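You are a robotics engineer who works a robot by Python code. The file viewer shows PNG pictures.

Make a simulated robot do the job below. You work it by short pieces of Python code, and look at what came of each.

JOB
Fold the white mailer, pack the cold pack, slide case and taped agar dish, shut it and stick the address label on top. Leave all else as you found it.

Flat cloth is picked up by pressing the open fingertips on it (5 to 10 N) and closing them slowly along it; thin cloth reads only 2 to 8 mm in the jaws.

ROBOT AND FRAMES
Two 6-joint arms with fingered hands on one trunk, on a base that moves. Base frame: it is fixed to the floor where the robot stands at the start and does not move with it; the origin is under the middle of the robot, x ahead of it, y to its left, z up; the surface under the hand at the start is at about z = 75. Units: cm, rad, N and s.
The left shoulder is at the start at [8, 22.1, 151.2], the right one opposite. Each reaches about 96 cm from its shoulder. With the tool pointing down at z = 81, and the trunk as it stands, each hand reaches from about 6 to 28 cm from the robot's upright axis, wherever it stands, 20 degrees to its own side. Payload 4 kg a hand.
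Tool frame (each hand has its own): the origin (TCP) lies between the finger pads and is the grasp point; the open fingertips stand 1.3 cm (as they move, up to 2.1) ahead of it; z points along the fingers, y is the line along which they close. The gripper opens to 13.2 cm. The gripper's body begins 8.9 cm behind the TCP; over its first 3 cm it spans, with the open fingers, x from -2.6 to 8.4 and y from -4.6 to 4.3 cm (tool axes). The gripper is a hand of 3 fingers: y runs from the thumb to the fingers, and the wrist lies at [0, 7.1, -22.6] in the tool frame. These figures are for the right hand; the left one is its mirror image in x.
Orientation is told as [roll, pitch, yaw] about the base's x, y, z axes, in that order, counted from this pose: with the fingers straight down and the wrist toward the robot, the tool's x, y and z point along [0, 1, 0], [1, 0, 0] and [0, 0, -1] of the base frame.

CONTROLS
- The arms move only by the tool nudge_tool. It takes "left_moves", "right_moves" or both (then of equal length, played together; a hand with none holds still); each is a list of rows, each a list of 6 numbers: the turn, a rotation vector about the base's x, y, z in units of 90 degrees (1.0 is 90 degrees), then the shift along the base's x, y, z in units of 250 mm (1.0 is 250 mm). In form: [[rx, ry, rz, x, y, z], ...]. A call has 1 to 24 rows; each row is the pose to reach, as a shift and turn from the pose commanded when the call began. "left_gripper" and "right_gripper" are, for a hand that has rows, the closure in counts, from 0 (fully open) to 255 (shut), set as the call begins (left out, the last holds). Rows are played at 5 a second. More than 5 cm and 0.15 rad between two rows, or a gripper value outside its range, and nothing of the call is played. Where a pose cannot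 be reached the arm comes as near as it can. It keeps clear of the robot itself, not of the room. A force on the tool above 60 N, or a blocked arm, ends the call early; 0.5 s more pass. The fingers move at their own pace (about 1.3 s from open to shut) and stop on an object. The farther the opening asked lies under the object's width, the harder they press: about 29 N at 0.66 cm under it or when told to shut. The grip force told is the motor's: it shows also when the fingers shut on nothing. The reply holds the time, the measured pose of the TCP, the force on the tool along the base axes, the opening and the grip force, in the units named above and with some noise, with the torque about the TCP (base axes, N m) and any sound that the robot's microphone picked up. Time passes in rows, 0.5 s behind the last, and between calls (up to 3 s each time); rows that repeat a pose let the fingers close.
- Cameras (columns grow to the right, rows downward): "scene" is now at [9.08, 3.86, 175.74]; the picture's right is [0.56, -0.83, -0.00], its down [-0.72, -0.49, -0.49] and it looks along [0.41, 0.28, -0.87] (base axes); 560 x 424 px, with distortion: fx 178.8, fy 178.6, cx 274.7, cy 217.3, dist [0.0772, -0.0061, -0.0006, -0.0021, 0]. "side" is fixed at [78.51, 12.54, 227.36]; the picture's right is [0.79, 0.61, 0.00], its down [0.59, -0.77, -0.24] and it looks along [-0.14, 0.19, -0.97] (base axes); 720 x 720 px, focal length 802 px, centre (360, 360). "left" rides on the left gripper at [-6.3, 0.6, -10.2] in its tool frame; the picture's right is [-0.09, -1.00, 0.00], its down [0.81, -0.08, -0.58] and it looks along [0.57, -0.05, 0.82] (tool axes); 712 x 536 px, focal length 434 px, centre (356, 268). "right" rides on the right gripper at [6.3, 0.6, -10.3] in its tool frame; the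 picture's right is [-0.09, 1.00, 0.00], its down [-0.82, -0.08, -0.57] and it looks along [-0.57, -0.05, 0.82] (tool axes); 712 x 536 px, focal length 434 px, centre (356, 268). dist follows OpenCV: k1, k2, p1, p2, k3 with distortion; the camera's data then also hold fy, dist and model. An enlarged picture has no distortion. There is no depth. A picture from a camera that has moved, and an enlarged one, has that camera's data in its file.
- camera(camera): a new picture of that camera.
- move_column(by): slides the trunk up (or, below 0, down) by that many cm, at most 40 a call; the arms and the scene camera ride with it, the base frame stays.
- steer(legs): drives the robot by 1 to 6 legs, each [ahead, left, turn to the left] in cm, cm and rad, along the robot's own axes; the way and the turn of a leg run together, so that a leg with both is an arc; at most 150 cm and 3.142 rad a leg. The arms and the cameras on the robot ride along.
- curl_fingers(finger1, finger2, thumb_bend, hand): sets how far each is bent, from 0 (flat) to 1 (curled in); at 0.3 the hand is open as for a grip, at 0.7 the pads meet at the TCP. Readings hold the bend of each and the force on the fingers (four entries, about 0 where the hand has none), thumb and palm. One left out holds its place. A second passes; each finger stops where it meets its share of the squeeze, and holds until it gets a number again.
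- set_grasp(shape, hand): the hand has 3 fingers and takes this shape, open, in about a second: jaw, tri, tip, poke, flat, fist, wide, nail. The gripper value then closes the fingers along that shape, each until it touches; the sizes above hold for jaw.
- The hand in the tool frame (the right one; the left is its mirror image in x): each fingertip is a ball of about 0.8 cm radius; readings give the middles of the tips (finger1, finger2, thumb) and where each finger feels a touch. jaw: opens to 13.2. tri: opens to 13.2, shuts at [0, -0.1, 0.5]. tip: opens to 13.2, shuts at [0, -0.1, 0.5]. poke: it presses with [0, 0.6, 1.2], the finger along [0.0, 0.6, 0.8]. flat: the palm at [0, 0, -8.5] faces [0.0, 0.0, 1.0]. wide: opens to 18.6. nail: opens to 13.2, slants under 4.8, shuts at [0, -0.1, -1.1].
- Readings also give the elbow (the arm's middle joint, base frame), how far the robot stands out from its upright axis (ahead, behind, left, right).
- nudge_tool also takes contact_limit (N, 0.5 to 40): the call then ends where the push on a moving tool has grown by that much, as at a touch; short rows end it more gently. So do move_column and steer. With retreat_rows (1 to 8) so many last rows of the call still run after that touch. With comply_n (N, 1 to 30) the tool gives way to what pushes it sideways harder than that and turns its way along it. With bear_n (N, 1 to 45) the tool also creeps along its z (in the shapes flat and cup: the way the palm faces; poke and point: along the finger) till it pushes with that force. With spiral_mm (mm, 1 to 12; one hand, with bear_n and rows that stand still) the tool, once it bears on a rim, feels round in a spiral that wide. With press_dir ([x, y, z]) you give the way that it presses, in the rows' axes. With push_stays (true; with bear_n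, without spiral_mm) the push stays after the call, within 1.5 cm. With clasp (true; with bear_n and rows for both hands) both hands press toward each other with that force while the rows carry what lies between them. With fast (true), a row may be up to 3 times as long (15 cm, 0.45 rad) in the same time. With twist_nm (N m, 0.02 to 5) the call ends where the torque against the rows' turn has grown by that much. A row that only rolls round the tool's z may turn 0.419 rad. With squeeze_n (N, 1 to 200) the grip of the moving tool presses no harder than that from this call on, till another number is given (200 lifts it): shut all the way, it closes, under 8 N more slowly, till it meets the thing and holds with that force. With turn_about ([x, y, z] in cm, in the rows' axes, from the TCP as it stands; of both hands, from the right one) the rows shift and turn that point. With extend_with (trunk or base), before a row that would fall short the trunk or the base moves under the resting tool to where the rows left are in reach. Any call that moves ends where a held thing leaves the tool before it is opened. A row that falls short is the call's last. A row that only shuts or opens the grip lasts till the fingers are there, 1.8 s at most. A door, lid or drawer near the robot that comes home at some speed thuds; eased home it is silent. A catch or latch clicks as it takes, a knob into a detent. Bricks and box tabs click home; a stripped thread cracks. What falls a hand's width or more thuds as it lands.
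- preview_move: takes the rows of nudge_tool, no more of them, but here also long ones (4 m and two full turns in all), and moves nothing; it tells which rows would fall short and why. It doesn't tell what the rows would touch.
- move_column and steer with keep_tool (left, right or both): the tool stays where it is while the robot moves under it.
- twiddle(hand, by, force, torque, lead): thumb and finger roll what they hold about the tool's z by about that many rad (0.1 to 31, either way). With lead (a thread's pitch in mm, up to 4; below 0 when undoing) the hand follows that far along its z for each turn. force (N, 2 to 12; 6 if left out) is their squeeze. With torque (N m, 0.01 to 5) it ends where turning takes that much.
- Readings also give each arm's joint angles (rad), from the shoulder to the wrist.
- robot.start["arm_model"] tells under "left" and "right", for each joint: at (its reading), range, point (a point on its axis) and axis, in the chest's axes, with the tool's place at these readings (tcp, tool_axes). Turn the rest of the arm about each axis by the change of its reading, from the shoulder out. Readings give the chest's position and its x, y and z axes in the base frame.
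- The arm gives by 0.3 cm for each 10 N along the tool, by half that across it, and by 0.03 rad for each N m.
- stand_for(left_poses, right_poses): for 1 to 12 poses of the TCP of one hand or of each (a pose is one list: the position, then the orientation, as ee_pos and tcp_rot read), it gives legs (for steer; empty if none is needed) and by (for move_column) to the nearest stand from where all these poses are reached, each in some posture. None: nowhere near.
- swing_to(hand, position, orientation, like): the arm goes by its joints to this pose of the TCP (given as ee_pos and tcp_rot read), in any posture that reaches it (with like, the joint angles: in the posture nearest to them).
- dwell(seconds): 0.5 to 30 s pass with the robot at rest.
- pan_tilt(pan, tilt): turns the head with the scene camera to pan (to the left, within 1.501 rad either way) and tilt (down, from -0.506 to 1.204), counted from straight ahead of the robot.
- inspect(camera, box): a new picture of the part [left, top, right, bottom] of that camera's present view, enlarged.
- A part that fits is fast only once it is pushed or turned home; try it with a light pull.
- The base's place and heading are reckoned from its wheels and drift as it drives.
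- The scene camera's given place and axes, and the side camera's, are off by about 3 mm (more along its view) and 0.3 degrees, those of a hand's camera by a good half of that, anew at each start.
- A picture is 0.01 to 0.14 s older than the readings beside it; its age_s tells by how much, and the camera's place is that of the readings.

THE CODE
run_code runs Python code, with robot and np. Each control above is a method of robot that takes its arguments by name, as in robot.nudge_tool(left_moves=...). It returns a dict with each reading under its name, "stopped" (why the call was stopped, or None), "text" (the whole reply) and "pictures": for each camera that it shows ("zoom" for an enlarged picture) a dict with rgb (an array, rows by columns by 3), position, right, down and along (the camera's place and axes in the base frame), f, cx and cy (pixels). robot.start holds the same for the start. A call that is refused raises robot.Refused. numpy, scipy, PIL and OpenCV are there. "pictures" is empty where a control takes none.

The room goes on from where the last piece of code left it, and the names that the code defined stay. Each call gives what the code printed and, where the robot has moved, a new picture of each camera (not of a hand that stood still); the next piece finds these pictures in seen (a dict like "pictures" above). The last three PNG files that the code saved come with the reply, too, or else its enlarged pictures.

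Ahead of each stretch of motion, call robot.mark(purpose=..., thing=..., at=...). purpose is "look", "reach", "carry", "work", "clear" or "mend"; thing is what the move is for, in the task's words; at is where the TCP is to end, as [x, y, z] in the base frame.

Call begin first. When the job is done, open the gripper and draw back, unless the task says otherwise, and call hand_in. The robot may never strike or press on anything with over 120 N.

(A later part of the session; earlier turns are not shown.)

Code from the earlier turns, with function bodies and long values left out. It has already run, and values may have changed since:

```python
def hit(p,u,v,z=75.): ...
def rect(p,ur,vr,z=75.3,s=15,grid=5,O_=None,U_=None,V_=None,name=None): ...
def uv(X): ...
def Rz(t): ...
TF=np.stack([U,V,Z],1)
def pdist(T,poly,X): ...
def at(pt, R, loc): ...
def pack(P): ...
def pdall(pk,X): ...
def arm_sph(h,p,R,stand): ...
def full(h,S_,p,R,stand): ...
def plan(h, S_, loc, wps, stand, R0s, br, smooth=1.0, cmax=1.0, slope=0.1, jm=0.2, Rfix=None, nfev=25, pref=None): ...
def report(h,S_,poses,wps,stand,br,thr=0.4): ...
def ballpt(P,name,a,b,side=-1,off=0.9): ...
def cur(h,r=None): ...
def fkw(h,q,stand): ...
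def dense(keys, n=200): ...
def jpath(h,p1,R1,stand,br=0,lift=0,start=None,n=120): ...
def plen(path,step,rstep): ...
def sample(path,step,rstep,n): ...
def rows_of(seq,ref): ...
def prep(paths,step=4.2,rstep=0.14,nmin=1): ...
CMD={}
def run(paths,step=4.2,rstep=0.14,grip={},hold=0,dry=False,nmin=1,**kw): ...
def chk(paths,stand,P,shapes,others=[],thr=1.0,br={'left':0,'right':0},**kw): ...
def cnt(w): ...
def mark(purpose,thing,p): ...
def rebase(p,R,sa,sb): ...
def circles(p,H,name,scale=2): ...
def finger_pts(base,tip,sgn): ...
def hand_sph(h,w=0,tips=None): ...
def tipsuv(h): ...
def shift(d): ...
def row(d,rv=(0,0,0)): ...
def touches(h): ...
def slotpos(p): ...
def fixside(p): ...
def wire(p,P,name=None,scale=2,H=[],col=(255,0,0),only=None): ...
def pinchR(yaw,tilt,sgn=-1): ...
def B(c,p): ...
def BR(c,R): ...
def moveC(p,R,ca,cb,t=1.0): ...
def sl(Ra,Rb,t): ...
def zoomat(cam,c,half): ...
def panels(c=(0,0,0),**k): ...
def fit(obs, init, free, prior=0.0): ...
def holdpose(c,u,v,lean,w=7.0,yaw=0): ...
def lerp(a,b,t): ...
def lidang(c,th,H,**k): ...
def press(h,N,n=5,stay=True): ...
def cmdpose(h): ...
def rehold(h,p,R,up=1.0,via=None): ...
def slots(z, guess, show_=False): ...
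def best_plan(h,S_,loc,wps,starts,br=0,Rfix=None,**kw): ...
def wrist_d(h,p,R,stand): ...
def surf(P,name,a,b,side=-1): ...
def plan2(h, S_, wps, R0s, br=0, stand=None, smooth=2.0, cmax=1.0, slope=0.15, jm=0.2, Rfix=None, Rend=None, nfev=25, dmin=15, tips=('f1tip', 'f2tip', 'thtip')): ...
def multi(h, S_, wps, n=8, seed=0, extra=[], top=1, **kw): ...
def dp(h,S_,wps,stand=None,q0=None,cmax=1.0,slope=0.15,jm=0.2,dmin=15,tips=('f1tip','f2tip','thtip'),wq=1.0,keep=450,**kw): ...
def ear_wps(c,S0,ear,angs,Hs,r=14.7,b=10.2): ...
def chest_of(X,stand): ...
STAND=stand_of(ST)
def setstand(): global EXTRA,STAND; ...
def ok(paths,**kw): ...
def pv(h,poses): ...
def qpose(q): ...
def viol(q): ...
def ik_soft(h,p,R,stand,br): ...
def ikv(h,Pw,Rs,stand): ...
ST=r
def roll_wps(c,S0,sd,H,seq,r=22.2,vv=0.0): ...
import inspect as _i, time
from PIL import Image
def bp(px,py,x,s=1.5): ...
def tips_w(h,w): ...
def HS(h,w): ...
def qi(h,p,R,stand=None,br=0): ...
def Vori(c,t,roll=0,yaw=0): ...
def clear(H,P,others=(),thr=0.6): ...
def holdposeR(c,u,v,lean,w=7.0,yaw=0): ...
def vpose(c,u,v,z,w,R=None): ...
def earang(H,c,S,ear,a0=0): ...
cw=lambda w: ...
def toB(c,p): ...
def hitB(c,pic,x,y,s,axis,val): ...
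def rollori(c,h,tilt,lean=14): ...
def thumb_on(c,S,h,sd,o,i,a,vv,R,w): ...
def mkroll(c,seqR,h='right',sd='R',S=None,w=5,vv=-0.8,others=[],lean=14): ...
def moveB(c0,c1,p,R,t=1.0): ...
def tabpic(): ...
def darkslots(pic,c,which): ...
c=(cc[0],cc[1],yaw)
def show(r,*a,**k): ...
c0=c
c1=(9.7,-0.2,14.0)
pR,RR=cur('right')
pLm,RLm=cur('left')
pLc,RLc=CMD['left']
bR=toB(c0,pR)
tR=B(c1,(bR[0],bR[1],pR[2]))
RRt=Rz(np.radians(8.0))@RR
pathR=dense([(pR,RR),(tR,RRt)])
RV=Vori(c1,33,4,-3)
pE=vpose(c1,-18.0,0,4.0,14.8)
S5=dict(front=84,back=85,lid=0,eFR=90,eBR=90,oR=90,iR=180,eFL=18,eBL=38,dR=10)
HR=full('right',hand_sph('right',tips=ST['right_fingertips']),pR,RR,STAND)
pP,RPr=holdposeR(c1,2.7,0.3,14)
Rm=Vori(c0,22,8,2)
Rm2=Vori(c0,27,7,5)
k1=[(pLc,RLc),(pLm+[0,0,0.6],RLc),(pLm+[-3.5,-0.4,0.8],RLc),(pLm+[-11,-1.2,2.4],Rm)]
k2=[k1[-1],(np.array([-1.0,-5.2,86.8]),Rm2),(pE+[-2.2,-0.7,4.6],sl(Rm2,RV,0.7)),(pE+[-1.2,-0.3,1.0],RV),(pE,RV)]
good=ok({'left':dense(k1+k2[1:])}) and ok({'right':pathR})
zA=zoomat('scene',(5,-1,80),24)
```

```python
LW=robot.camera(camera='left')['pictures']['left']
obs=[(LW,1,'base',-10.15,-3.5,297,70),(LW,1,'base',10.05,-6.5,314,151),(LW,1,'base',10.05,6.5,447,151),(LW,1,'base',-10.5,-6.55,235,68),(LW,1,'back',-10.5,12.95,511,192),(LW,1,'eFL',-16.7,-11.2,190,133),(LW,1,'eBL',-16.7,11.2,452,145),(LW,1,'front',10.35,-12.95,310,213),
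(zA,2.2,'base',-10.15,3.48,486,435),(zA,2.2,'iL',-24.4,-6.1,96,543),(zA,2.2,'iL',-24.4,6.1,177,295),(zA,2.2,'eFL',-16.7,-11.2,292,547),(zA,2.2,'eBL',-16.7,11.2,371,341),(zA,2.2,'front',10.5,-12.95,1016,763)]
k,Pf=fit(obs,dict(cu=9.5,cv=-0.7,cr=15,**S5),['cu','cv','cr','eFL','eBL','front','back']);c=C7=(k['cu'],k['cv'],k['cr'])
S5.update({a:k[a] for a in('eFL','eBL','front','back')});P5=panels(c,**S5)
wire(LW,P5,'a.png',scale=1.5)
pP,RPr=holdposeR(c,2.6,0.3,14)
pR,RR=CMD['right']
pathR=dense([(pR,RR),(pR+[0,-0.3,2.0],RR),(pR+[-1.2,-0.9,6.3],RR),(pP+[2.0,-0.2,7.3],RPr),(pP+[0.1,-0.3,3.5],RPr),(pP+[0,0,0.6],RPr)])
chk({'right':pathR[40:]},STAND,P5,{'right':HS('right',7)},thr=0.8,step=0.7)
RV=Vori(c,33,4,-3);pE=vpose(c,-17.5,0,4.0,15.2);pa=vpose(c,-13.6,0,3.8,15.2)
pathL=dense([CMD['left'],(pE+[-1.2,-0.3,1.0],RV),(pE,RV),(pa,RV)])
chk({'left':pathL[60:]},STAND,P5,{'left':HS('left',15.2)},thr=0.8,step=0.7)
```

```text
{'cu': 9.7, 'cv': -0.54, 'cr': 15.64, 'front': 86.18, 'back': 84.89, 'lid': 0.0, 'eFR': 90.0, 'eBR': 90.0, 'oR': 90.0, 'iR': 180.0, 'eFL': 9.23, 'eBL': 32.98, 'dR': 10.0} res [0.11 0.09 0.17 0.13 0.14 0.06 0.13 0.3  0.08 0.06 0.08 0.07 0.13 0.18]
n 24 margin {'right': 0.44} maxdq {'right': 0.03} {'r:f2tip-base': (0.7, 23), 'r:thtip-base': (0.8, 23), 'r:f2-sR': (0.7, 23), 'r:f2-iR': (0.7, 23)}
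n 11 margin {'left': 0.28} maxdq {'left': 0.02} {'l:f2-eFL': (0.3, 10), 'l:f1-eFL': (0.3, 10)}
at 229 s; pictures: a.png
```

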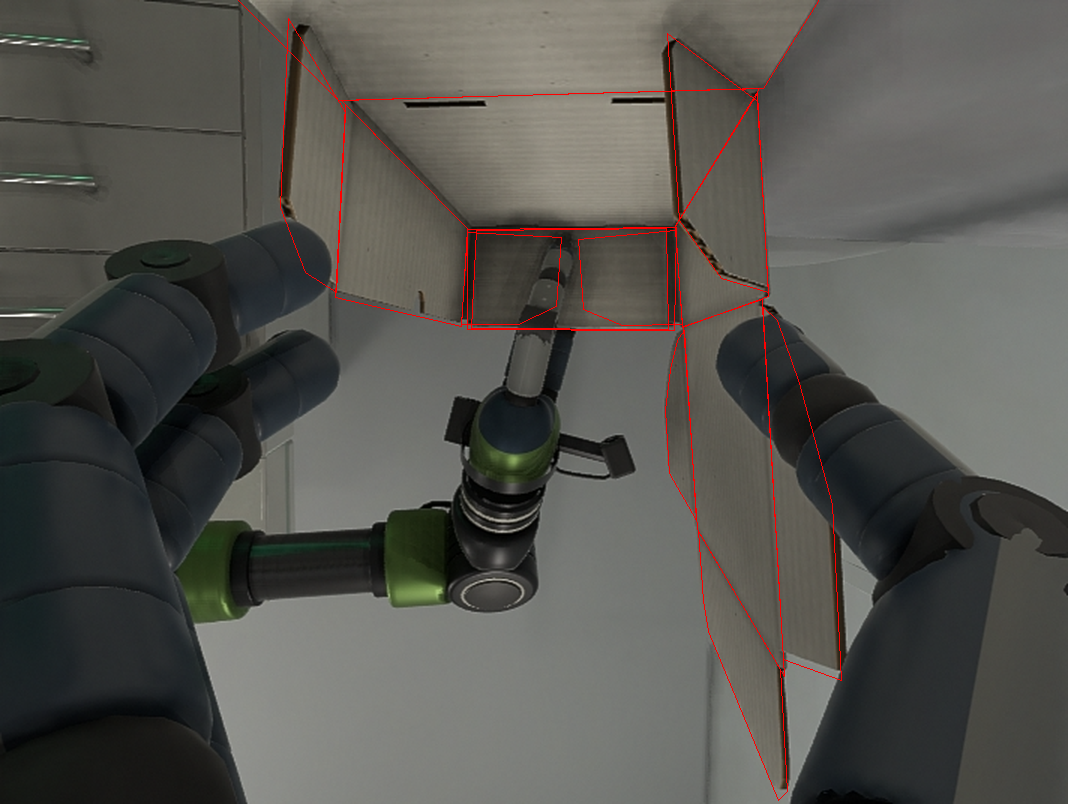

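```python
pa=vpose(c,-13.7,-0.15,3.8,5)
pathL=dense([CMD['left'],(pE+[-1.2,-0.3,1.0],RV),(pE,RV),(pa,RV)])
mark('reach','white mailer: base and left ears',pP)
r=run({'left':pathL,'right':pathR},step=2.8,grip={'left':cw(15.2),'right':cnt(7)},squeeze_n=200)
if not r['stopped']:
    mark('work','white mailer: hold the base',pP)
    r=press('right',26,n=4)
LW=robot.camera(camera='left')['pictures']['left'];wire(LW,P5,'a.png',scale=1.5)
print(np.array([toB(c,t) for t in tipsuv('left')]))
```

```text
t 231.3 stopped: None | base [41.9, -52.79, 0.839] chest [41.89, -52.92, 140.08]
  left uvz [-3.89 -4.53 79.37] z [ 0.82  0.18 -0.54] y [ 0.18 -0.98 -0.06] F [-0.25 -0.48  0.6 ] w 15.15 g 0.1 ff [0.0, 0.0, 0.0, 0.0, 0.0, 0.0]
  right uvz [11.73  1.39 77.64] z [-0.04  0.24 -0.97] y [0.96 0.27 0.03] F [0.3  0.26 0.2 ] w 6.96 g 0.1 ff [0.0, 0.2, 0.1, 0.1, 0.0, 0.0]
  >> left joints allow a turn about the tool's z of: [2.094, -0.175]
  >> right joints allow a turn about the tool's z of: [1.222, -4.712]
t 232.9 stopped: None | base [41.9, -52.8, 0.839] chest [41.91, -53.15, 140.11]
  left uvz [-3.75 -4.82 79.43] z [ 0.82  0.18 -0.54] y [ 0.18 -0.98 -0.06] F [-0.93 -0.14  0.7 ] w 15.15 g 0.1 ff [0.0, 0.1, 0.1, 0.0, 0.0, 0.1]
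  right uvz [11.7   1.33 76.87] z [-0.04  0.24 -0.97] y [0.96 0.27 0.03] F [ 2.31 -3.29 27.  ] w 6.9 g 0.0 ff [0.0, 13.3, 0.0, 0.1, 12.9, 0.0]
  >> right joints allow a turn about the tool's z of: [1.222, -4.712]
   touch right [-1.54  4.45  1.36] rel [-0.37  0.07  0.87] 0.95 at [16.35  1.43 75.31]
   touch right [-0.45 -4.77  1.36] rel [-0.49 -0.36  1.01] 1.18 at [ 7.19 -0.07 75.3 ]
[[-15.52  -8.72   2.66]
 [-14.28  -8.97   4.75]
 [-13.49   7.96   4.76]]
at 233 s; pictures: scene, right, left, side, a.png
```

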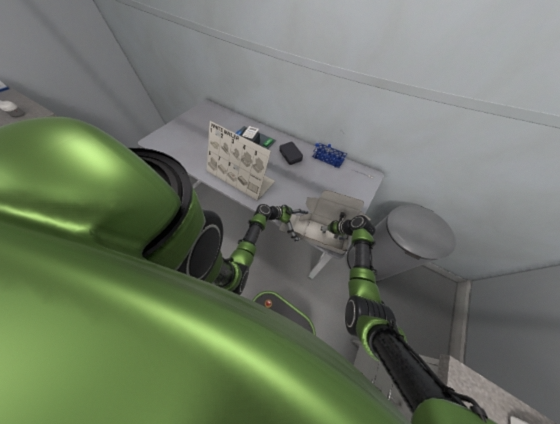

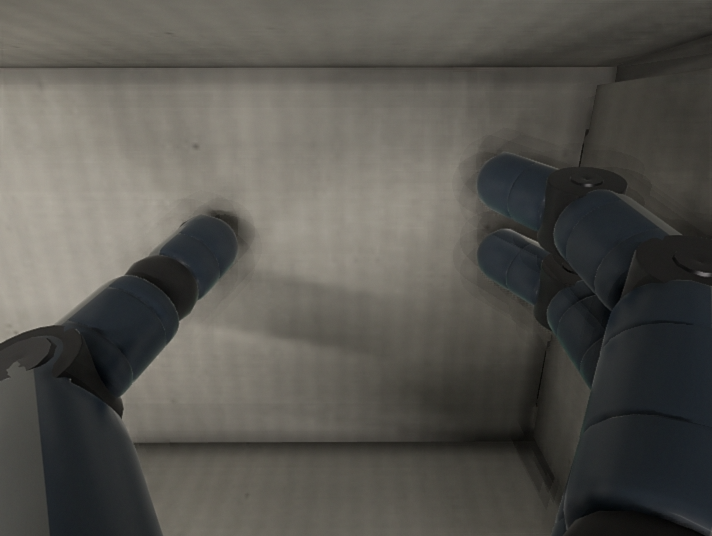

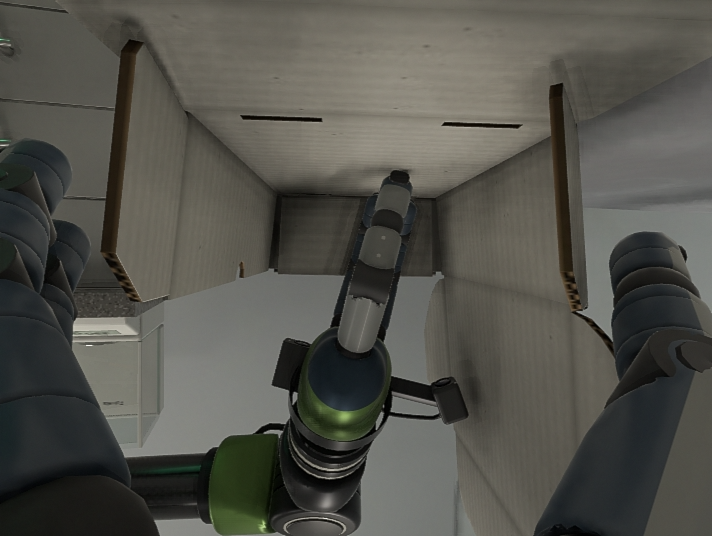

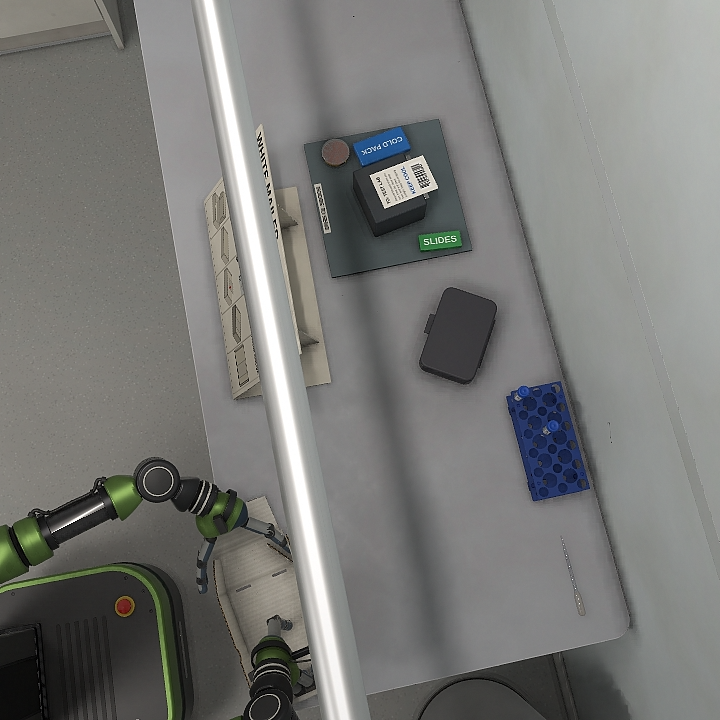

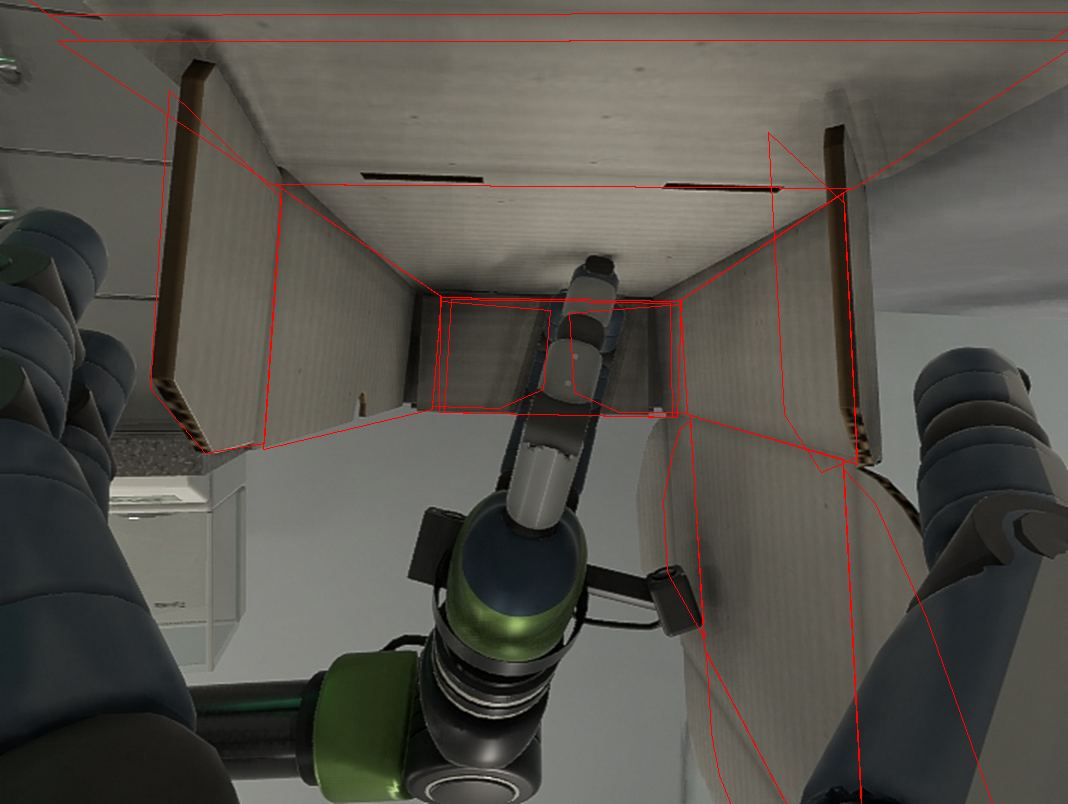

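```python
RW=robot.camera(camera='right')['pictures']['right'];zA=zoomat('scene',(2,-2,78),20)
o1=darkslots(LW,(9.5,-1,11),[(-10.15,-3.5),(-10.15,3.48)]);print([x[3:] for x in o1])
obs=[(LW,1,'base',-10.15,-3.5,281,118.5),(LW,1,'base',-10.15,3.48,481,125.5),(LW,1,'base',10.05,-6.5,278,195),(LW,1,'base',10.05,6.5,436,198),(LW,1,'eFL',-16.7,-11.2,108,254),(LW,1,'eBL',-16.7,11.2,566,272),(LW,1,'front',-10.5,-12.95,170,298),(LW,1,'back',-10.5,12.95,578,312),(RW,1,'base',10.35,6.55,616,67)]
k,Pf=fit(obs,dict(cu=9.5,cv=-1,cr=11,**S5),['cu','cv','cr','eFL','eBL','front','back']);c=C7=(k['cu'],k['cv'],k['cr'])
S5.update({a:k[a] for a in('eFL','eBL','front','back')});P5=panels(c,**S5)
wire(zA,P5,'a.png',scale=2.2)
print(B(c,(-22.5,-6.15,0)),B(c,(-24.4,-6.1,0)),np.array([toB(c,t) for t in tipsuv('left')]),np.array([toB(c,t) for t in tipsuv('right')]))
print([uv(hit(zA,x,y,75.1)) for x,y in ((20,215),(330,400))])
```

```text
[(-10.15, -3.5, np.float64(281.0), np.float64(118.55956112852664)), (-10.15, 3.48, np.float64(535.0), np.float64(140.76478873239438))]
{'cu': 8.85, 'cv': -1.29, 'cr': 11.02, 'front': 86.83, 'back': 86.61, 'lid': 0.0, 'eFR': 90.0, 'eBR': 90.0, 'oR': 90.0, 'iR': 180.0, 'eFL': 10.03, 'eBL': 31.7, 'dR': 10.0} res [0.08 0.03 0.14 0.09 0.06 0.14 0.1  0.16 0.06]
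[-12.06 -11.63   0.  ] [-13.94 -11.94   0.  ] [[-13.79  -9.37   2.66]
 [-12.53  -9.52   4.75]
 [-13.11   7.42   4.76]] [[ 7.36  3.67  1.47]
 [ 7.77  1.38  0.99]
 [-1.09  1.77  1.16]]
[array([-14.86, -11.07,  75.1 ]), array([ 10.71, -11.38,  75.1 ])]
at 233 s; pictures: a.png
```

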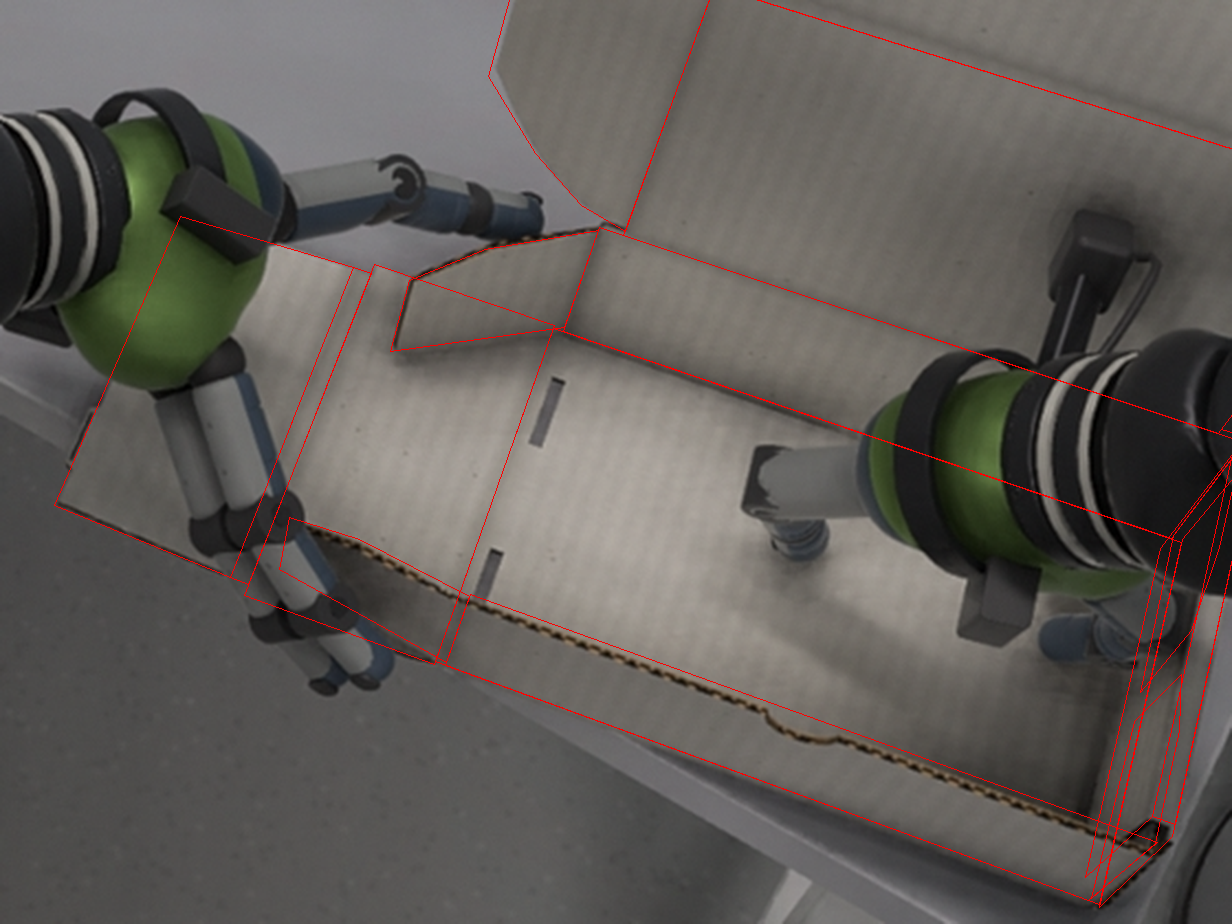

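```python
RV=Vori(c,33,4,-3);pa=vpose(c,-13.4,-0.05,3.8,5);pb=vpose(c,-8.4,-0.05,3.8,5)
for pp in (pa,pb):
    H=full('left',HS('left',5.2),pp,RV,STAND);print(earang(H,c,S5,'eFL'),earang(H,c,S5,'eBL'),clear(H,{n:x for n,x in P5.items() if n not in('eFL','eBL')},[],0.8))
mark('work','white mailer: left ears',pb)
r=run({'left':dense([CMD['left'],(pa,RV)])},nmin=3,hold=8,grip={'left':cw(4.7)})
print(np.array([toB(c,t) for t in tipsuv('left')]));touches('left')
```

```text
(np.int64(65), 'f2tip') (np.int64(65), 'thtip') {}
(np.int64(139), 'f2tip') (np.int64(137), 'thtip') {'th-dL': 0.4}
t 235.6 stopped: None | base [41.9, -52.79, 0.839] chest [41.91, -53.12, 140.11]
  left uvz [-4.9  -4.14 79.28] z [ 0.83  0.11 -0.54] y [ 0.1  -0.99 -0.06] F [-2.34 -0.04  0.5 ] w 4.78 g 3.1 ff [0.0, 0.8, 0.1, 0.1, 0.7, 0.0]
  right uvz [11.74  1.34 76.89] z [-0.03  0.24 -0.97] y [0.96 0.27 0.04] F [ 4.01 -5.12 25.8 ] w 6.93 g 0.0 ff [0.0, 12.4, 0.1, 0.0, 13.0, 0.0]
  >> left joints allow a turn about the tool's z of: [1.92, -0.175]
[[-14.58  -2.95   2.59]
 [-13.24  -3.09   4.61]
 [-13.4    3.24   4.09]]
   touch left [1.61 2.73 1.44] rel [ 0.41 -0.06  0.95] 1.04 at [-2.55 -6.68 79.69]
   touch left [ 0.48 -3.78  1.45] rel [ 0.42 -0.33  1.11] 1.23 at [-3.8  -0.22 79.11]
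at 236 s; pictures: scene, left, side
```

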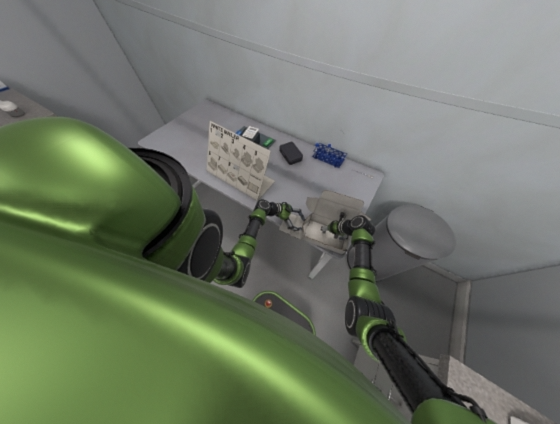

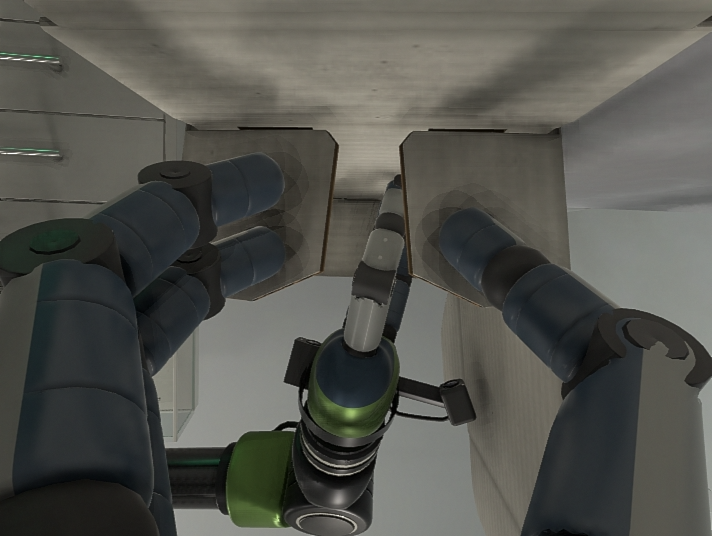

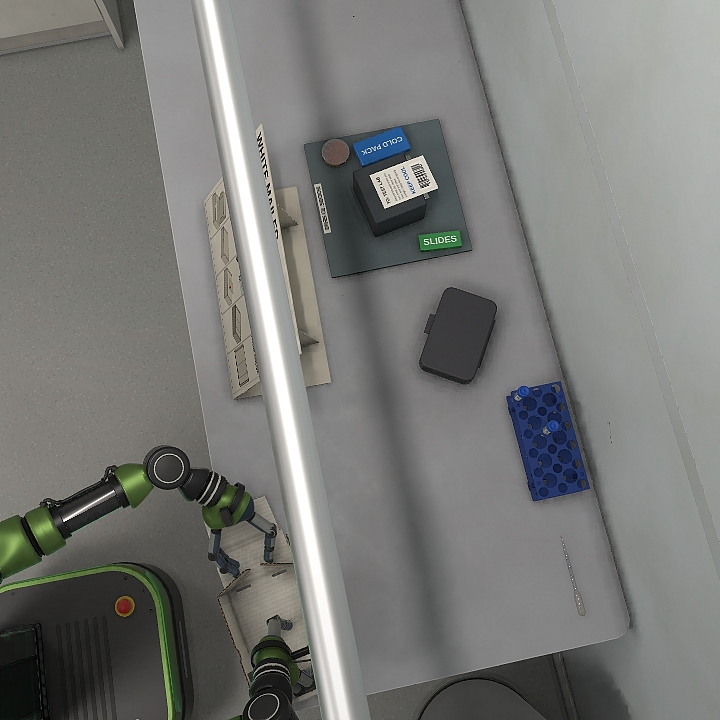

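```python
pb=vpose(c,-8.7,-0.1,3.8,5)
r=run({'left':dense([CMD['left'],(pb,RV)])},step=1.0,hold=5,grip={'left':cw(5.2)},contact_limit=12)
print(np.array([toB(c,t) for t in tipsuv('left')]));touches('left')
zA=zoomat('scene',(0,-3,78),14);wire(zA,panels(c,**dict(S5,eFL=138,eBL=138)),'a.png',scale=2)
```

```text
t 239.5 stopped: None | base [41.9, -52.79, 0.839] chest [41.93, -53.14, 140.11]
  left uvz [-0.1  -3.2  79.28] z [ 0.83  0.11 -0.54] y [ 0.1  -0.99 -0.06] F [-1.32 -0.61  0.6 ] w 5.12 g 0.0 ff [0.0, 0.9, 0.0, 0.0, 0.6, 0.1]
  right uvz [11.74  1.33 76.91] z [-0.04  0.24 -0.97] y [0.96 0.27 0.03] F [ 2.47 -4.87 25.4 ] w 6.99 g 0.1 ff [0.0, 12.0, 0.0, 0.0, 13.6, 0.0]
  >> left joints allow a turn about the tool's z of: [1.92, -0.175]
[[-9.66 -3.51  2.59]
 [-8.47 -3.7   4.6 ]
 [-8.36  3.23  3.92]]
   touch left [1.66 4.1  0.87] rel [0.47 0.68 0.44] 0.94 at [ 1.93 -7.16 79.96]
   touch left [ 0.52 -3.88  1.49] rel [ 0.52 -0.44  0.93] 1.15 at [ 1.03  0.83 79.12]
at 240 s; pictures: scene, left, side, a.png
```

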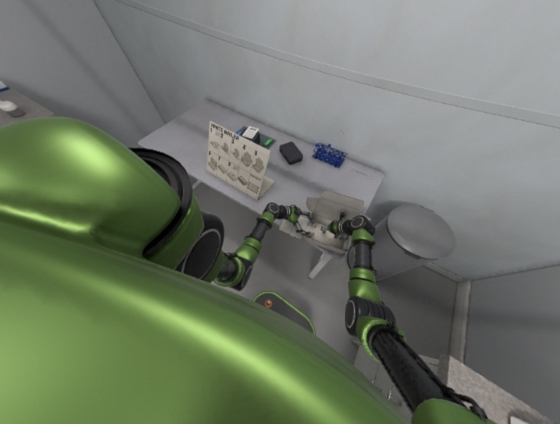

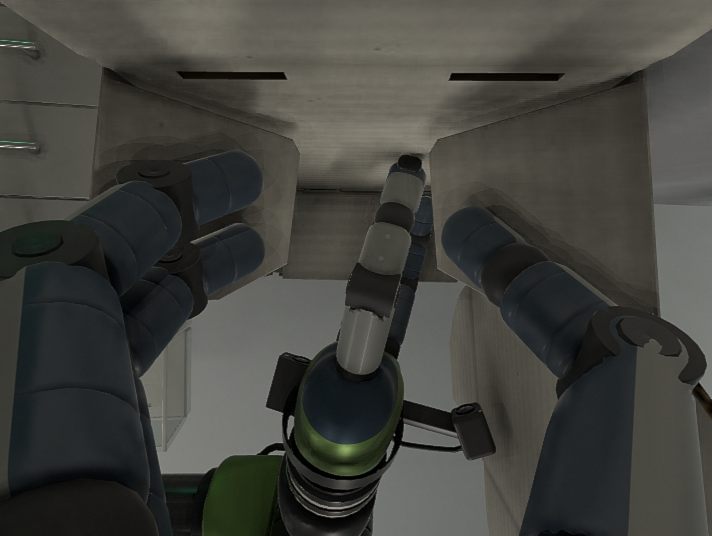

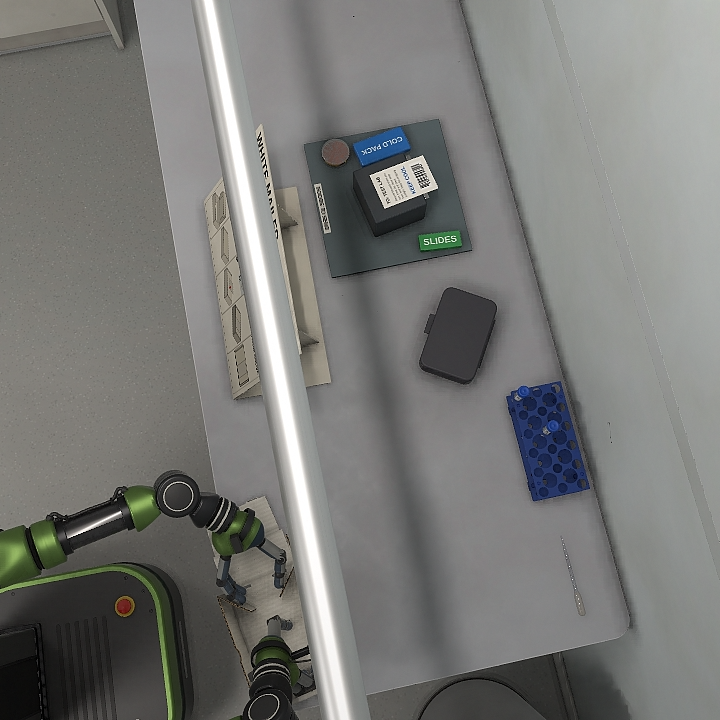

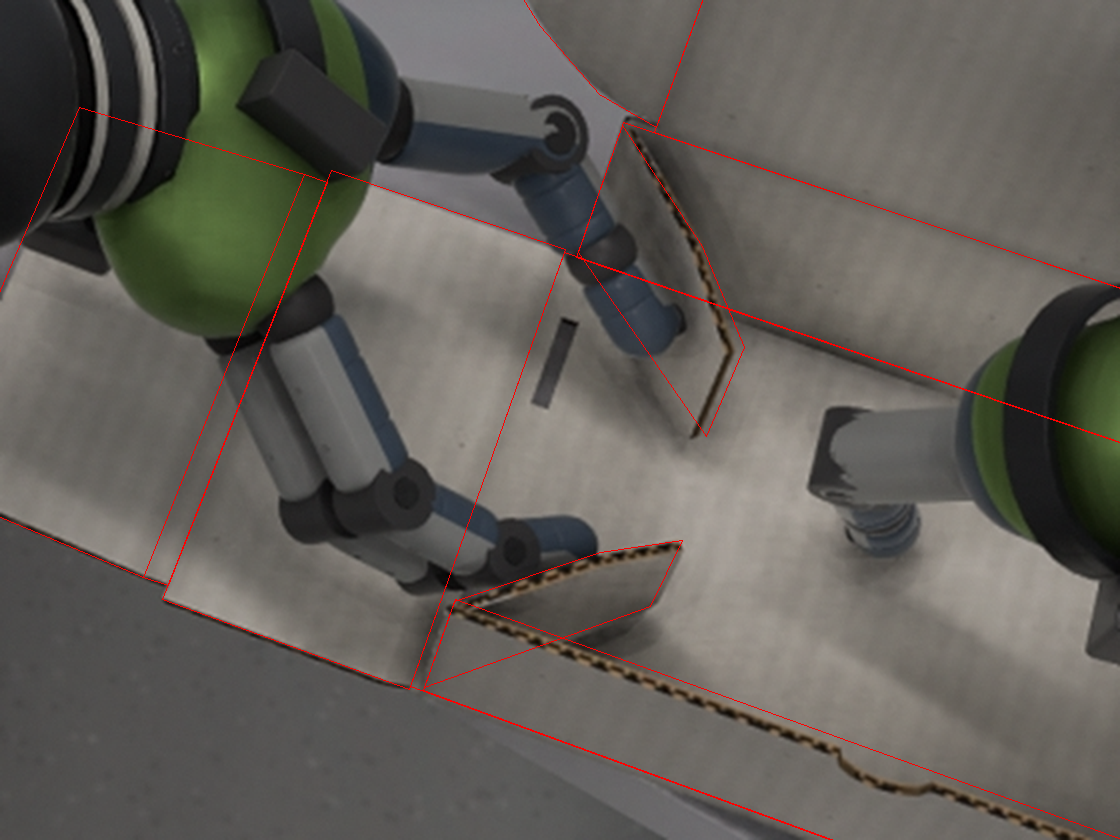

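```python
HR=full('right',hand_sph('right',tips=ST['right_fingertips']),*cur('right'),STAND)
S6=dict(S5,eFL=85,eBL=85);SL5=HS('left',5.2)
seqL=[(-6,0,22.6,-4.9),(0,0,22.6,-4.9),(14,1,22.6,-4.8),(30,3,22.6,-4.4),(46,5,22.7,-3.7),(62,7,22.9,-2.8),(78,10,23.0,-1.8),(91,22,23.0,-1.0),(91,45,22.7,-0.8)]
wpsL=[roll_wps(c,S6,'L',[HR],[(o,i)],r=a,vv=vv)[0] for o,i,a,vv in seqL]
Rend=rollori(c,'left',13)
t0=time.time()
psL=dp('left',SL5,wpsL,tips=('thtip',),cmax=0.6,slope=0.1,Rend=Rend)
report('left',SL5,psL,wpsL,STAND,0);print(time.time()-t0)
print('Rend',(TF.T@Rend)[:,2],(TF.T@Rend)[:,1], qi('left',thumb_on(c,S6,'left','L',91,45,22.7,-0.8,Rend,5.2)[0],Rend))
```

```text
dp 0.03 refined 0.82
[-14.71  -9.27  75.35] z [ 0.37  0.9  -0.22] y [-0.66  0.43  0.62] q [ 0.68 -0.12  1.26  0.97 -1.43 -0.83] D62 {}
[-15.05  -9.2   76.3 ] z [ 0.39  0.89 -0.23] y [-0.71  0.45  0.54] q [ 0.7  -0.1   1.26  0.99 -1.52 -0.77] D62 {'th-iL': 0.0, 'thtip-iL': 0.0}
[-15.08  -8.94  78.95] z [ 0.42  0.87 -0.25] y [-0.75  0.49  0.45] q [ 0.7  -0.1   1.34  1.01 -1.64 -0.63] D61 {'th-iL': 0.0, 'thtip-iL': 0.0}
[-14.22  -8.19  81.88] z [ 0.45  0.84 -0.29] y [-0.77  0.53  0.34] q [ 0.67 -0.09  1.43  1.05 -1.73 -0.44] D59 {'th-iL': 0.1, 'thtip-iL': 0.0}
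[-12.57  -7.03  84.39] z [ 0.47  0.81 -0.35] y [-0.8   0.56  0.22] q [ 0.61 -0.09  1.52  1.1  -1.78 -0.19] D57 {'th-iL': 0.1, 'thtip-iL': 0.0}
[-10.25  -5.73  86.31] z [ 0.44  0.78 -0.45] y [-0.85  0.53  0.08] q [ 0.51 -0.1   1.63  1.14 -1.75  0.12] D55 {'th-iL': 0.1, 'thtip-iL': 0.0}
[-7.31 -4.44 87.35] z [ 0.37  0.73 -0.57] y [-0.9   0.43 -0.03] q [ 0.38 -0.12  1.73  1.14 -1.62  0.47] D52 {'th-iL': 0.2, 'thtip-iL': 0.1}
[-3.87 -3.35 87.24] z [ 0.3   0.66 -0.69] y [-0.95  0.3  -0.13] q [ 0.24 -0.11  1.77  1.1  -1.49  0.79] D51 {'thtip-iL': 0.2}
[-2.26 -3.3  86.05] z [ 0.25  0.56 -0.79] y [-0.97  0.15 -0.21] q [ 0.16 -0.09  1.77  1.05 -1.4   1.07] D51 {'thtip-iL': 0.2}
67.65877103805542
Rend [ 0.17  0.28 -0.95] [-0.96 -0.19 -0.22] q [ 0.09 -0.01  1.78  0.89 -1.4   1.65] m 0.60 D 51 wd 38
at 240 s; pictures: none, as the robot has not moved
```

```python
zE=zoomat('scene',(-10,-8,75),12);rect(zE,(-22,4),(-16,0),z=75.1,s=40,grid=2,name='a.png')
Rfin=rollori(c,'left',0)
seq2=[(0,0,22.6,-4.9),(14,1,22.6,-4.8),(30,3,22.6,-4.4),(46,5,22.7,-3.7),(62,7,22.9,-2.8),(78,10,23.0,-1.8),(91,22,23.0,-1.1),(91,45,22.7,-0.8),(91,72,22.4,-0.8),(91,95,22.2,-0.8),(91,120,22.0,-0.8),(91,148,21.9,-0.8)]
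Rs=[psL[1][1],psL[2][1],psL[3][1]]+[sl(psL[i][1],rollori(c,'left',tt),f) for i,tt,f in ((4,25,0.12),(5,25,0.25),(6,22,0.4),(7,18,0.55),(8,13,0.7),(8,7,0.87))]+[rollori(c,'left',2),Rfin,Rfin]
psL2=[]
for (o,i,a,vv),R in zip(seq2,Rs):
    p,P=thumb_on(c,S6,'left','L',o,i,a,vv,R,5.2);psL2.append((p,R))
    print(o,i,p,toB(c,p+TF.T@R@np.array(tips_w('left',5.2)[2])),qi('left',p,R),clear(full('left',SL5,p,R,STAND),P,[HR],0.7), [ (n,round(float((pdist(*P['iL'],HR[1])-HR[2]).min()),1)) for n in ('R-iL',)])
Ra=psL2[0][1];thl=np.array(tips_w('left',5.2)[2])
pU=at(B(c,(-22.6,-4.95,73.5)),Ra,thl);pF=at(B(c,(-22.8,-8.3,73.6)),Ra,thl)
pL,RL=CMD['left'];pb1=vpose(c,-14.2,-0.3,4.2,5)
kA=[(pL,RL),(pb1,RL),(pb1+[-3.5,-3.0,2.0],sl(RL,Ra,0.25)),(pF+[0.8,-1.0,6.0],sl(RL,Ra,0.75)),(pF+[0,-0.3,1.5],Ra),(pF,Ra),(pU,Ra)]
pathA=dense(kA);chk({'left':pathA[25:]},STAND,panels(c,**S6),{'left':SL5},others=[HR],thr=1.0,step=1.0,rstep=0.05)
```

```text
0 0 [-15.05  -9.2   76.3 ] [-22.6   -4.9   -0.93] q [ 0.7  -0.1   1.26  0.99 -1.52 -0.77] m 0.48 D 62 wd 30 {'th-iL': 0.0, 'thtip-iL': 0.0} [('R-iL', 15.4)]
14 1 [-15.07  -8.94  78.97] [-22.46  -4.8    2.05] q [ 0.7  -0.1   1.34  1.01 -1.64 -0.63] m 0.37 D 61 wd 31 {'th-iL': 0.0, 'thtip-iL': 0.0} [('R-iL', 14.6)]
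30 3 [-14.2   -8.18  81.9 ] [-21.38  -4.4    5.34] q [ 0.67 -0.09  1.43  1.05 -1.73 -0.43] m 0.27 D 59 wd 33 {'th-iL': 0.0, 'thtip-iL': 0.0} [('R-iL', 13.4)]
46 5 [-12.85  -7.19  83.93] [-19.61  -3.7    8.12] q [ 0.6  -0.1   1.55  1.12 -1.77 -0.01] m 0.23 D 57 wd 34 {'th-iL': -0.0, 'thtip-iL': 0.2} [('R-iL', 11.9)]
62 7 [-10.66  -6.16  85.64] [-17.02  -2.8   10.49] q [ 0.5  -0.11  1.67  1.16 -1.72  0.45] m 0.28 D 54 wd 34 {'th-iL': -0.0, 'thtip-iL': 0.3} [('R-iL', 10.2)]
78 10 [-7.39 -5.1  86.75] [-13.37  -1.8   11.97] q [ 0.35 -0.11  1.77  1.14 -1.58  0.89] m 0.42 D 51 wd 34 {'th-iL': 0.0, 'thtip-iL': 0.0} [('R-iL', 8.3)]
91 22 [-3.74 -4.22 86.78] [-9.49 -1.1  12.09] q [ 0.2  -0.08  1.8   1.05 -1.45  1.24] m 0.55 D 51 wd 35 {'th-iL': 0.3, 'thtip-iL': -0.0} [('R-iL', 6.3)]
91 45 [-2.08 -4.01 85.84] [-7.76 -0.8  11.02] q [ 0.1  -0.04  1.79  0.94 -1.39  1.48] m 0.61 D 51 wd 37 {'th-iL': 0.5, 'thtip-iL': -0.0} [('R-iL', 4.4)]
91 72 [-0.79 -3.95 84.36] [-6.45 -0.8   9.2 ] q [ 0.01 -0.02  1.76  0.8  -1.35  1.62] m 0.66 D 52 wd 38 {'thtip-iL': 0.0} [('R-iL', 1.6)]
91 95 [-0.34 -4.   82.98] [-6.03 -0.8   7.44] q [-0.06  0.01  1.72  0.66 -1.33  1.73] m 0.68 D 53 wd 39 {'thtip-iL': -0.0, 'th-other': 0.7, 'thtip-other': 0.7} [('R-iL', -0.0)]
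91 120 [-0.62 -4.05 81.26] [-6.32 -0.8   5.6 ] q [-0.07  0.02  1.68  0.63 -1.3   1.72] m 0.71 D 54 wd 39 {'thtip-iL': -0.0, 'th-other': 0.4} [('R-iL', 1.7)]
91 148 [-1.63 -4.25 79.54] [-7.35 -0.8   3.88] q [-0.04  0.01  1.63  0.65 -1.28  1.66] m 0.73 D 55 wd 39 {'thtip-iL': 0.0} [('R-iL', 4.5)]
n 63 margin {'left': -0.13} maxdq {'left': 6.23} {'l:f2tip-table': (0.4, 60), 'l:thtip-iL': (0.8, 61), 'l:f2-table': (0.7, 61), 'l:th-iL': (0.8, 61), 'l:thtip-table': (1.0, 62)}
at 240 s; pictures: a.png
```

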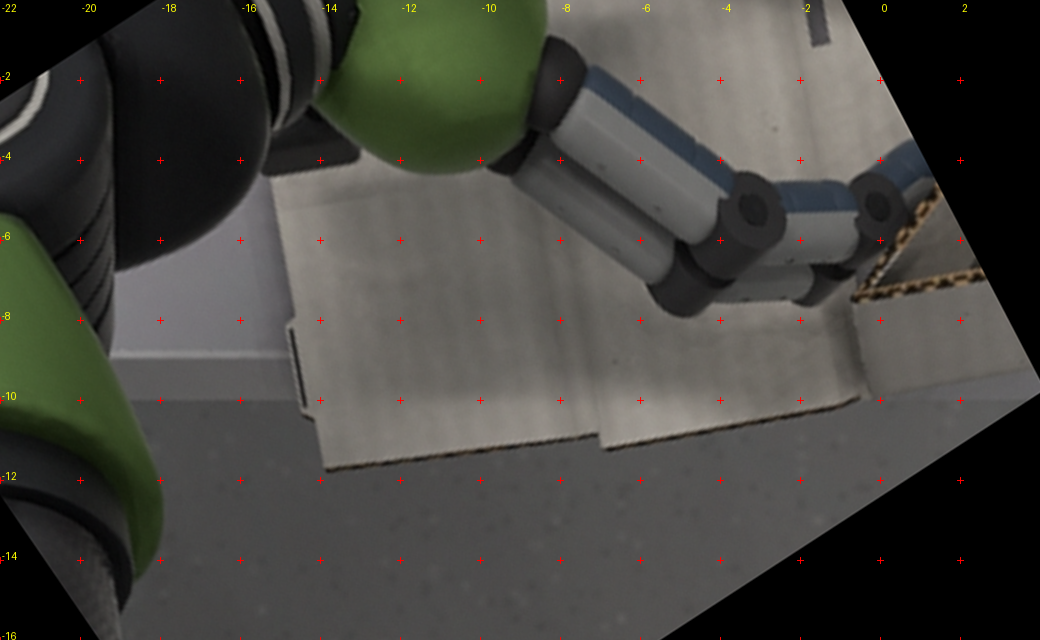

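```python
import inspect as _i
np.set_printoptions(precision=2,suppress=True,linewidth=180)
print('c',c,'S6',S6,'SL5 n',len(SL5))
print('seq2',seq2)
for p,R in psL2: print(p,(TF.T@R)[:,2],(TF.T@R)[:,1],qi('left',p,R))
print('Ra',(TF.T@Ra)[:,2],(TF.T@Ra)[:,1],'pF',pF,'pU',pU)
print(qi('left',pF,Ra),qi('left',pU,Ra))
print('cur L',cur('left')[0],qi('left',*cur('left')), ST['left_joints'] if 'left_joints' in ST else [k for k in ST])
z1=zoomat('scene',(0,-1,78),24);Image.fromarray(z1['rgb'].astype(np.uint8)).save('a.png')
z2=zoomat('side',(0,-1,78),28);Image.fromarray(z2['rgb'].astype(np.uint8)).save('b.png')
z3=robot.camera(camera='left')['pictures']['left'];Image.fromarray(z3['rgb'].astype(np.uint8)).save('c.png')
```

```text
c (np.float64(8.84870316799045), np.float64(-1.2887812479395078), np.float64(11.01812225611082)) S6 {'front': np.float64(86.82625113924797), 'back': np.float64(86.60925694484752), 'lid': 0, 'eFR': 90, 'eBR': 90, 'oR': 90, 'iR': 180, 'eFL': 85, 'eBL': 85, 'dR': 10} SL5 n 43
seq2 [(0, 0, 22.6, -4.9), (14, 1, 22.6, -4.8), (30, 3, 22.6, -4.4), (46, 5, 22.7, -3.7), (62, 7, 22.9, -2.8), (78, 10, 23.0, -1.8), (91, 22, 23.0, -1.1), (91, 45, 22.7, -0.8), (91, 72, 22.4, -0.8), (91, 95, 22.2, -0.8), (91, 120, 22.0, -0.8), (91, 148, 21.9, -0.8)]
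[-15.05  -9.2   76.3 ] [ 0.39  0.89 -0.23] [-0.71  0.45  0.54] q [ 0.7  -0.1   1.26  0.99 -1.52 -0.77] m 0.48 D 62 wd 30
[-15.07  -8.94  78.97] [ 0.42  0.87 -0.25] [-0.75  0.49  0.45] q [ 0.7  -0.1   1.34  1.01 -1.64 -0.63] m 0.37 D 61 wd 31
[-14.2   -8.18  81.9 ] [ 0.45  0.84 -0.29] [-0.77  0.53  0.34] q [ 0.67 -0.09  1.43  1.05 -1.73 -0.43] m 0.27 D 59 wd 33
[-12.85  -7.19  83.93] [ 0.43  0.79 -0.43] [-0.85  0.52  0.11] q [ 0.6  -0.1   1.55  1.12 -1.77 -0.01] m 0.23 D 57 wd 34
[-10.66  -6.16  85.64] [ 0.38  0.71 -0.59] [-0.91  0.41 -0.1 ] q [ 0.5  -0.11  1.67  1.16 -1.72  0.45] m 0.28 D 54 wd 34
[-7.39 -5.1  86.75] [ 0.31  0.6  -0.74] [-0.95  0.22 -0.22] q [ 0.35 -0.11  1.77  1.14 -1.58  0.89] m 0.42 D 51 wd 34
[-3.74 -4.22 86.78] [ 0.25  0.48 -0.84] [-0.96  0.05 -0.26] q [ 0.2  -0.08  1.8   1.05 -1.45  1.24] m 0.55 D 51 wd 35
[-2.08 -4.01 85.84] [ 0.19  0.37 -0.91] [-0.97 -0.09 -0.23] q [ 0.1  -0.04  1.79  0.94 -1.39  1.48] m 0.61 D 51 wd 37
[-0.79 -3.95 84.36] [ 0.09  0.31 -0.95] [-0.98 -0.15 -0.14] q [ 0.01 -0.02  1.76  0.8  -1.35  1.62] m 0.66 D 52 wd 38
[-0.34 -4.   82.98] [-0.01  0.24 -0.97] [-0.98 -0.19 -0.03] q [-0.06  0.01  1.72  0.66 -1.33  1.73] m 0.68 D 53 wd 39
[-0.62 -4.05 81.26] [-0.05  0.24 -0.97] [-0.98 -0.19  0.  ] q [-0.07  0.02  1.68  0.63 -1.3   1.72] m 0.71 D 54 wd 39
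[-1.63 -4.25 79.54] [-0.05  0.24 -0.97] [-0.98 -0.19  0.  ] q [-0.04  0.01  1.63  0.65 -1.28  1.66] m 0.73 D 55 wd 39
Ra [ 0.39  0.89 -0.23] [-0.71  0.45  0.54] pF [-14.59 -12.58  75.58] pU [-15.04  -9.25  75.48]
q [ 0.76 -0.16  1.29  0.96 -1.56 -0.82] m 0.45 D 62 wd 27 q [ 0.7  -0.09  1.22  0.99 -1.51 -0.79] m 0.50 D 63 wd 30
cur L [-0.1  -3.2  79.28] q [ 0.24  0.03  1.3   1.26 -0.85  2.73] m 0.28 D 62 wd 38 ['stopped', 'text', 'clock', 'left_ee_pos', 'left_tcp_rot', 'left_ft_force', 'left_mean force', 'left_moment', 'left_grip_width', 'left_grip_force', 'left_shape', 'left_bend', 'left_finger forces', 'left_fingertips', 'left_touch', 'left_joint angles', 'left_elbow', 'right_ee_pos', 'right_tcp_rot', 'right_ft_force', 'right_mean force', 'right_still pressing with', 'right_moment', 'right_grip_width', 'right_grip_force', 'right_shape', 'right_bend', 'right_finger forces', 'right_fingertips', 'right_touch', 'right_joint angles', 'right_elbow', "left joints allow a turn about the tool's z of", 'trunk travel left (down, up)', 'robot x, y, heading', 'stands out', 'chest position', 'chest axes', 'head pan, tilt', 'pictures']
at 240 s; pictures: a.png, b.png, c.png
```

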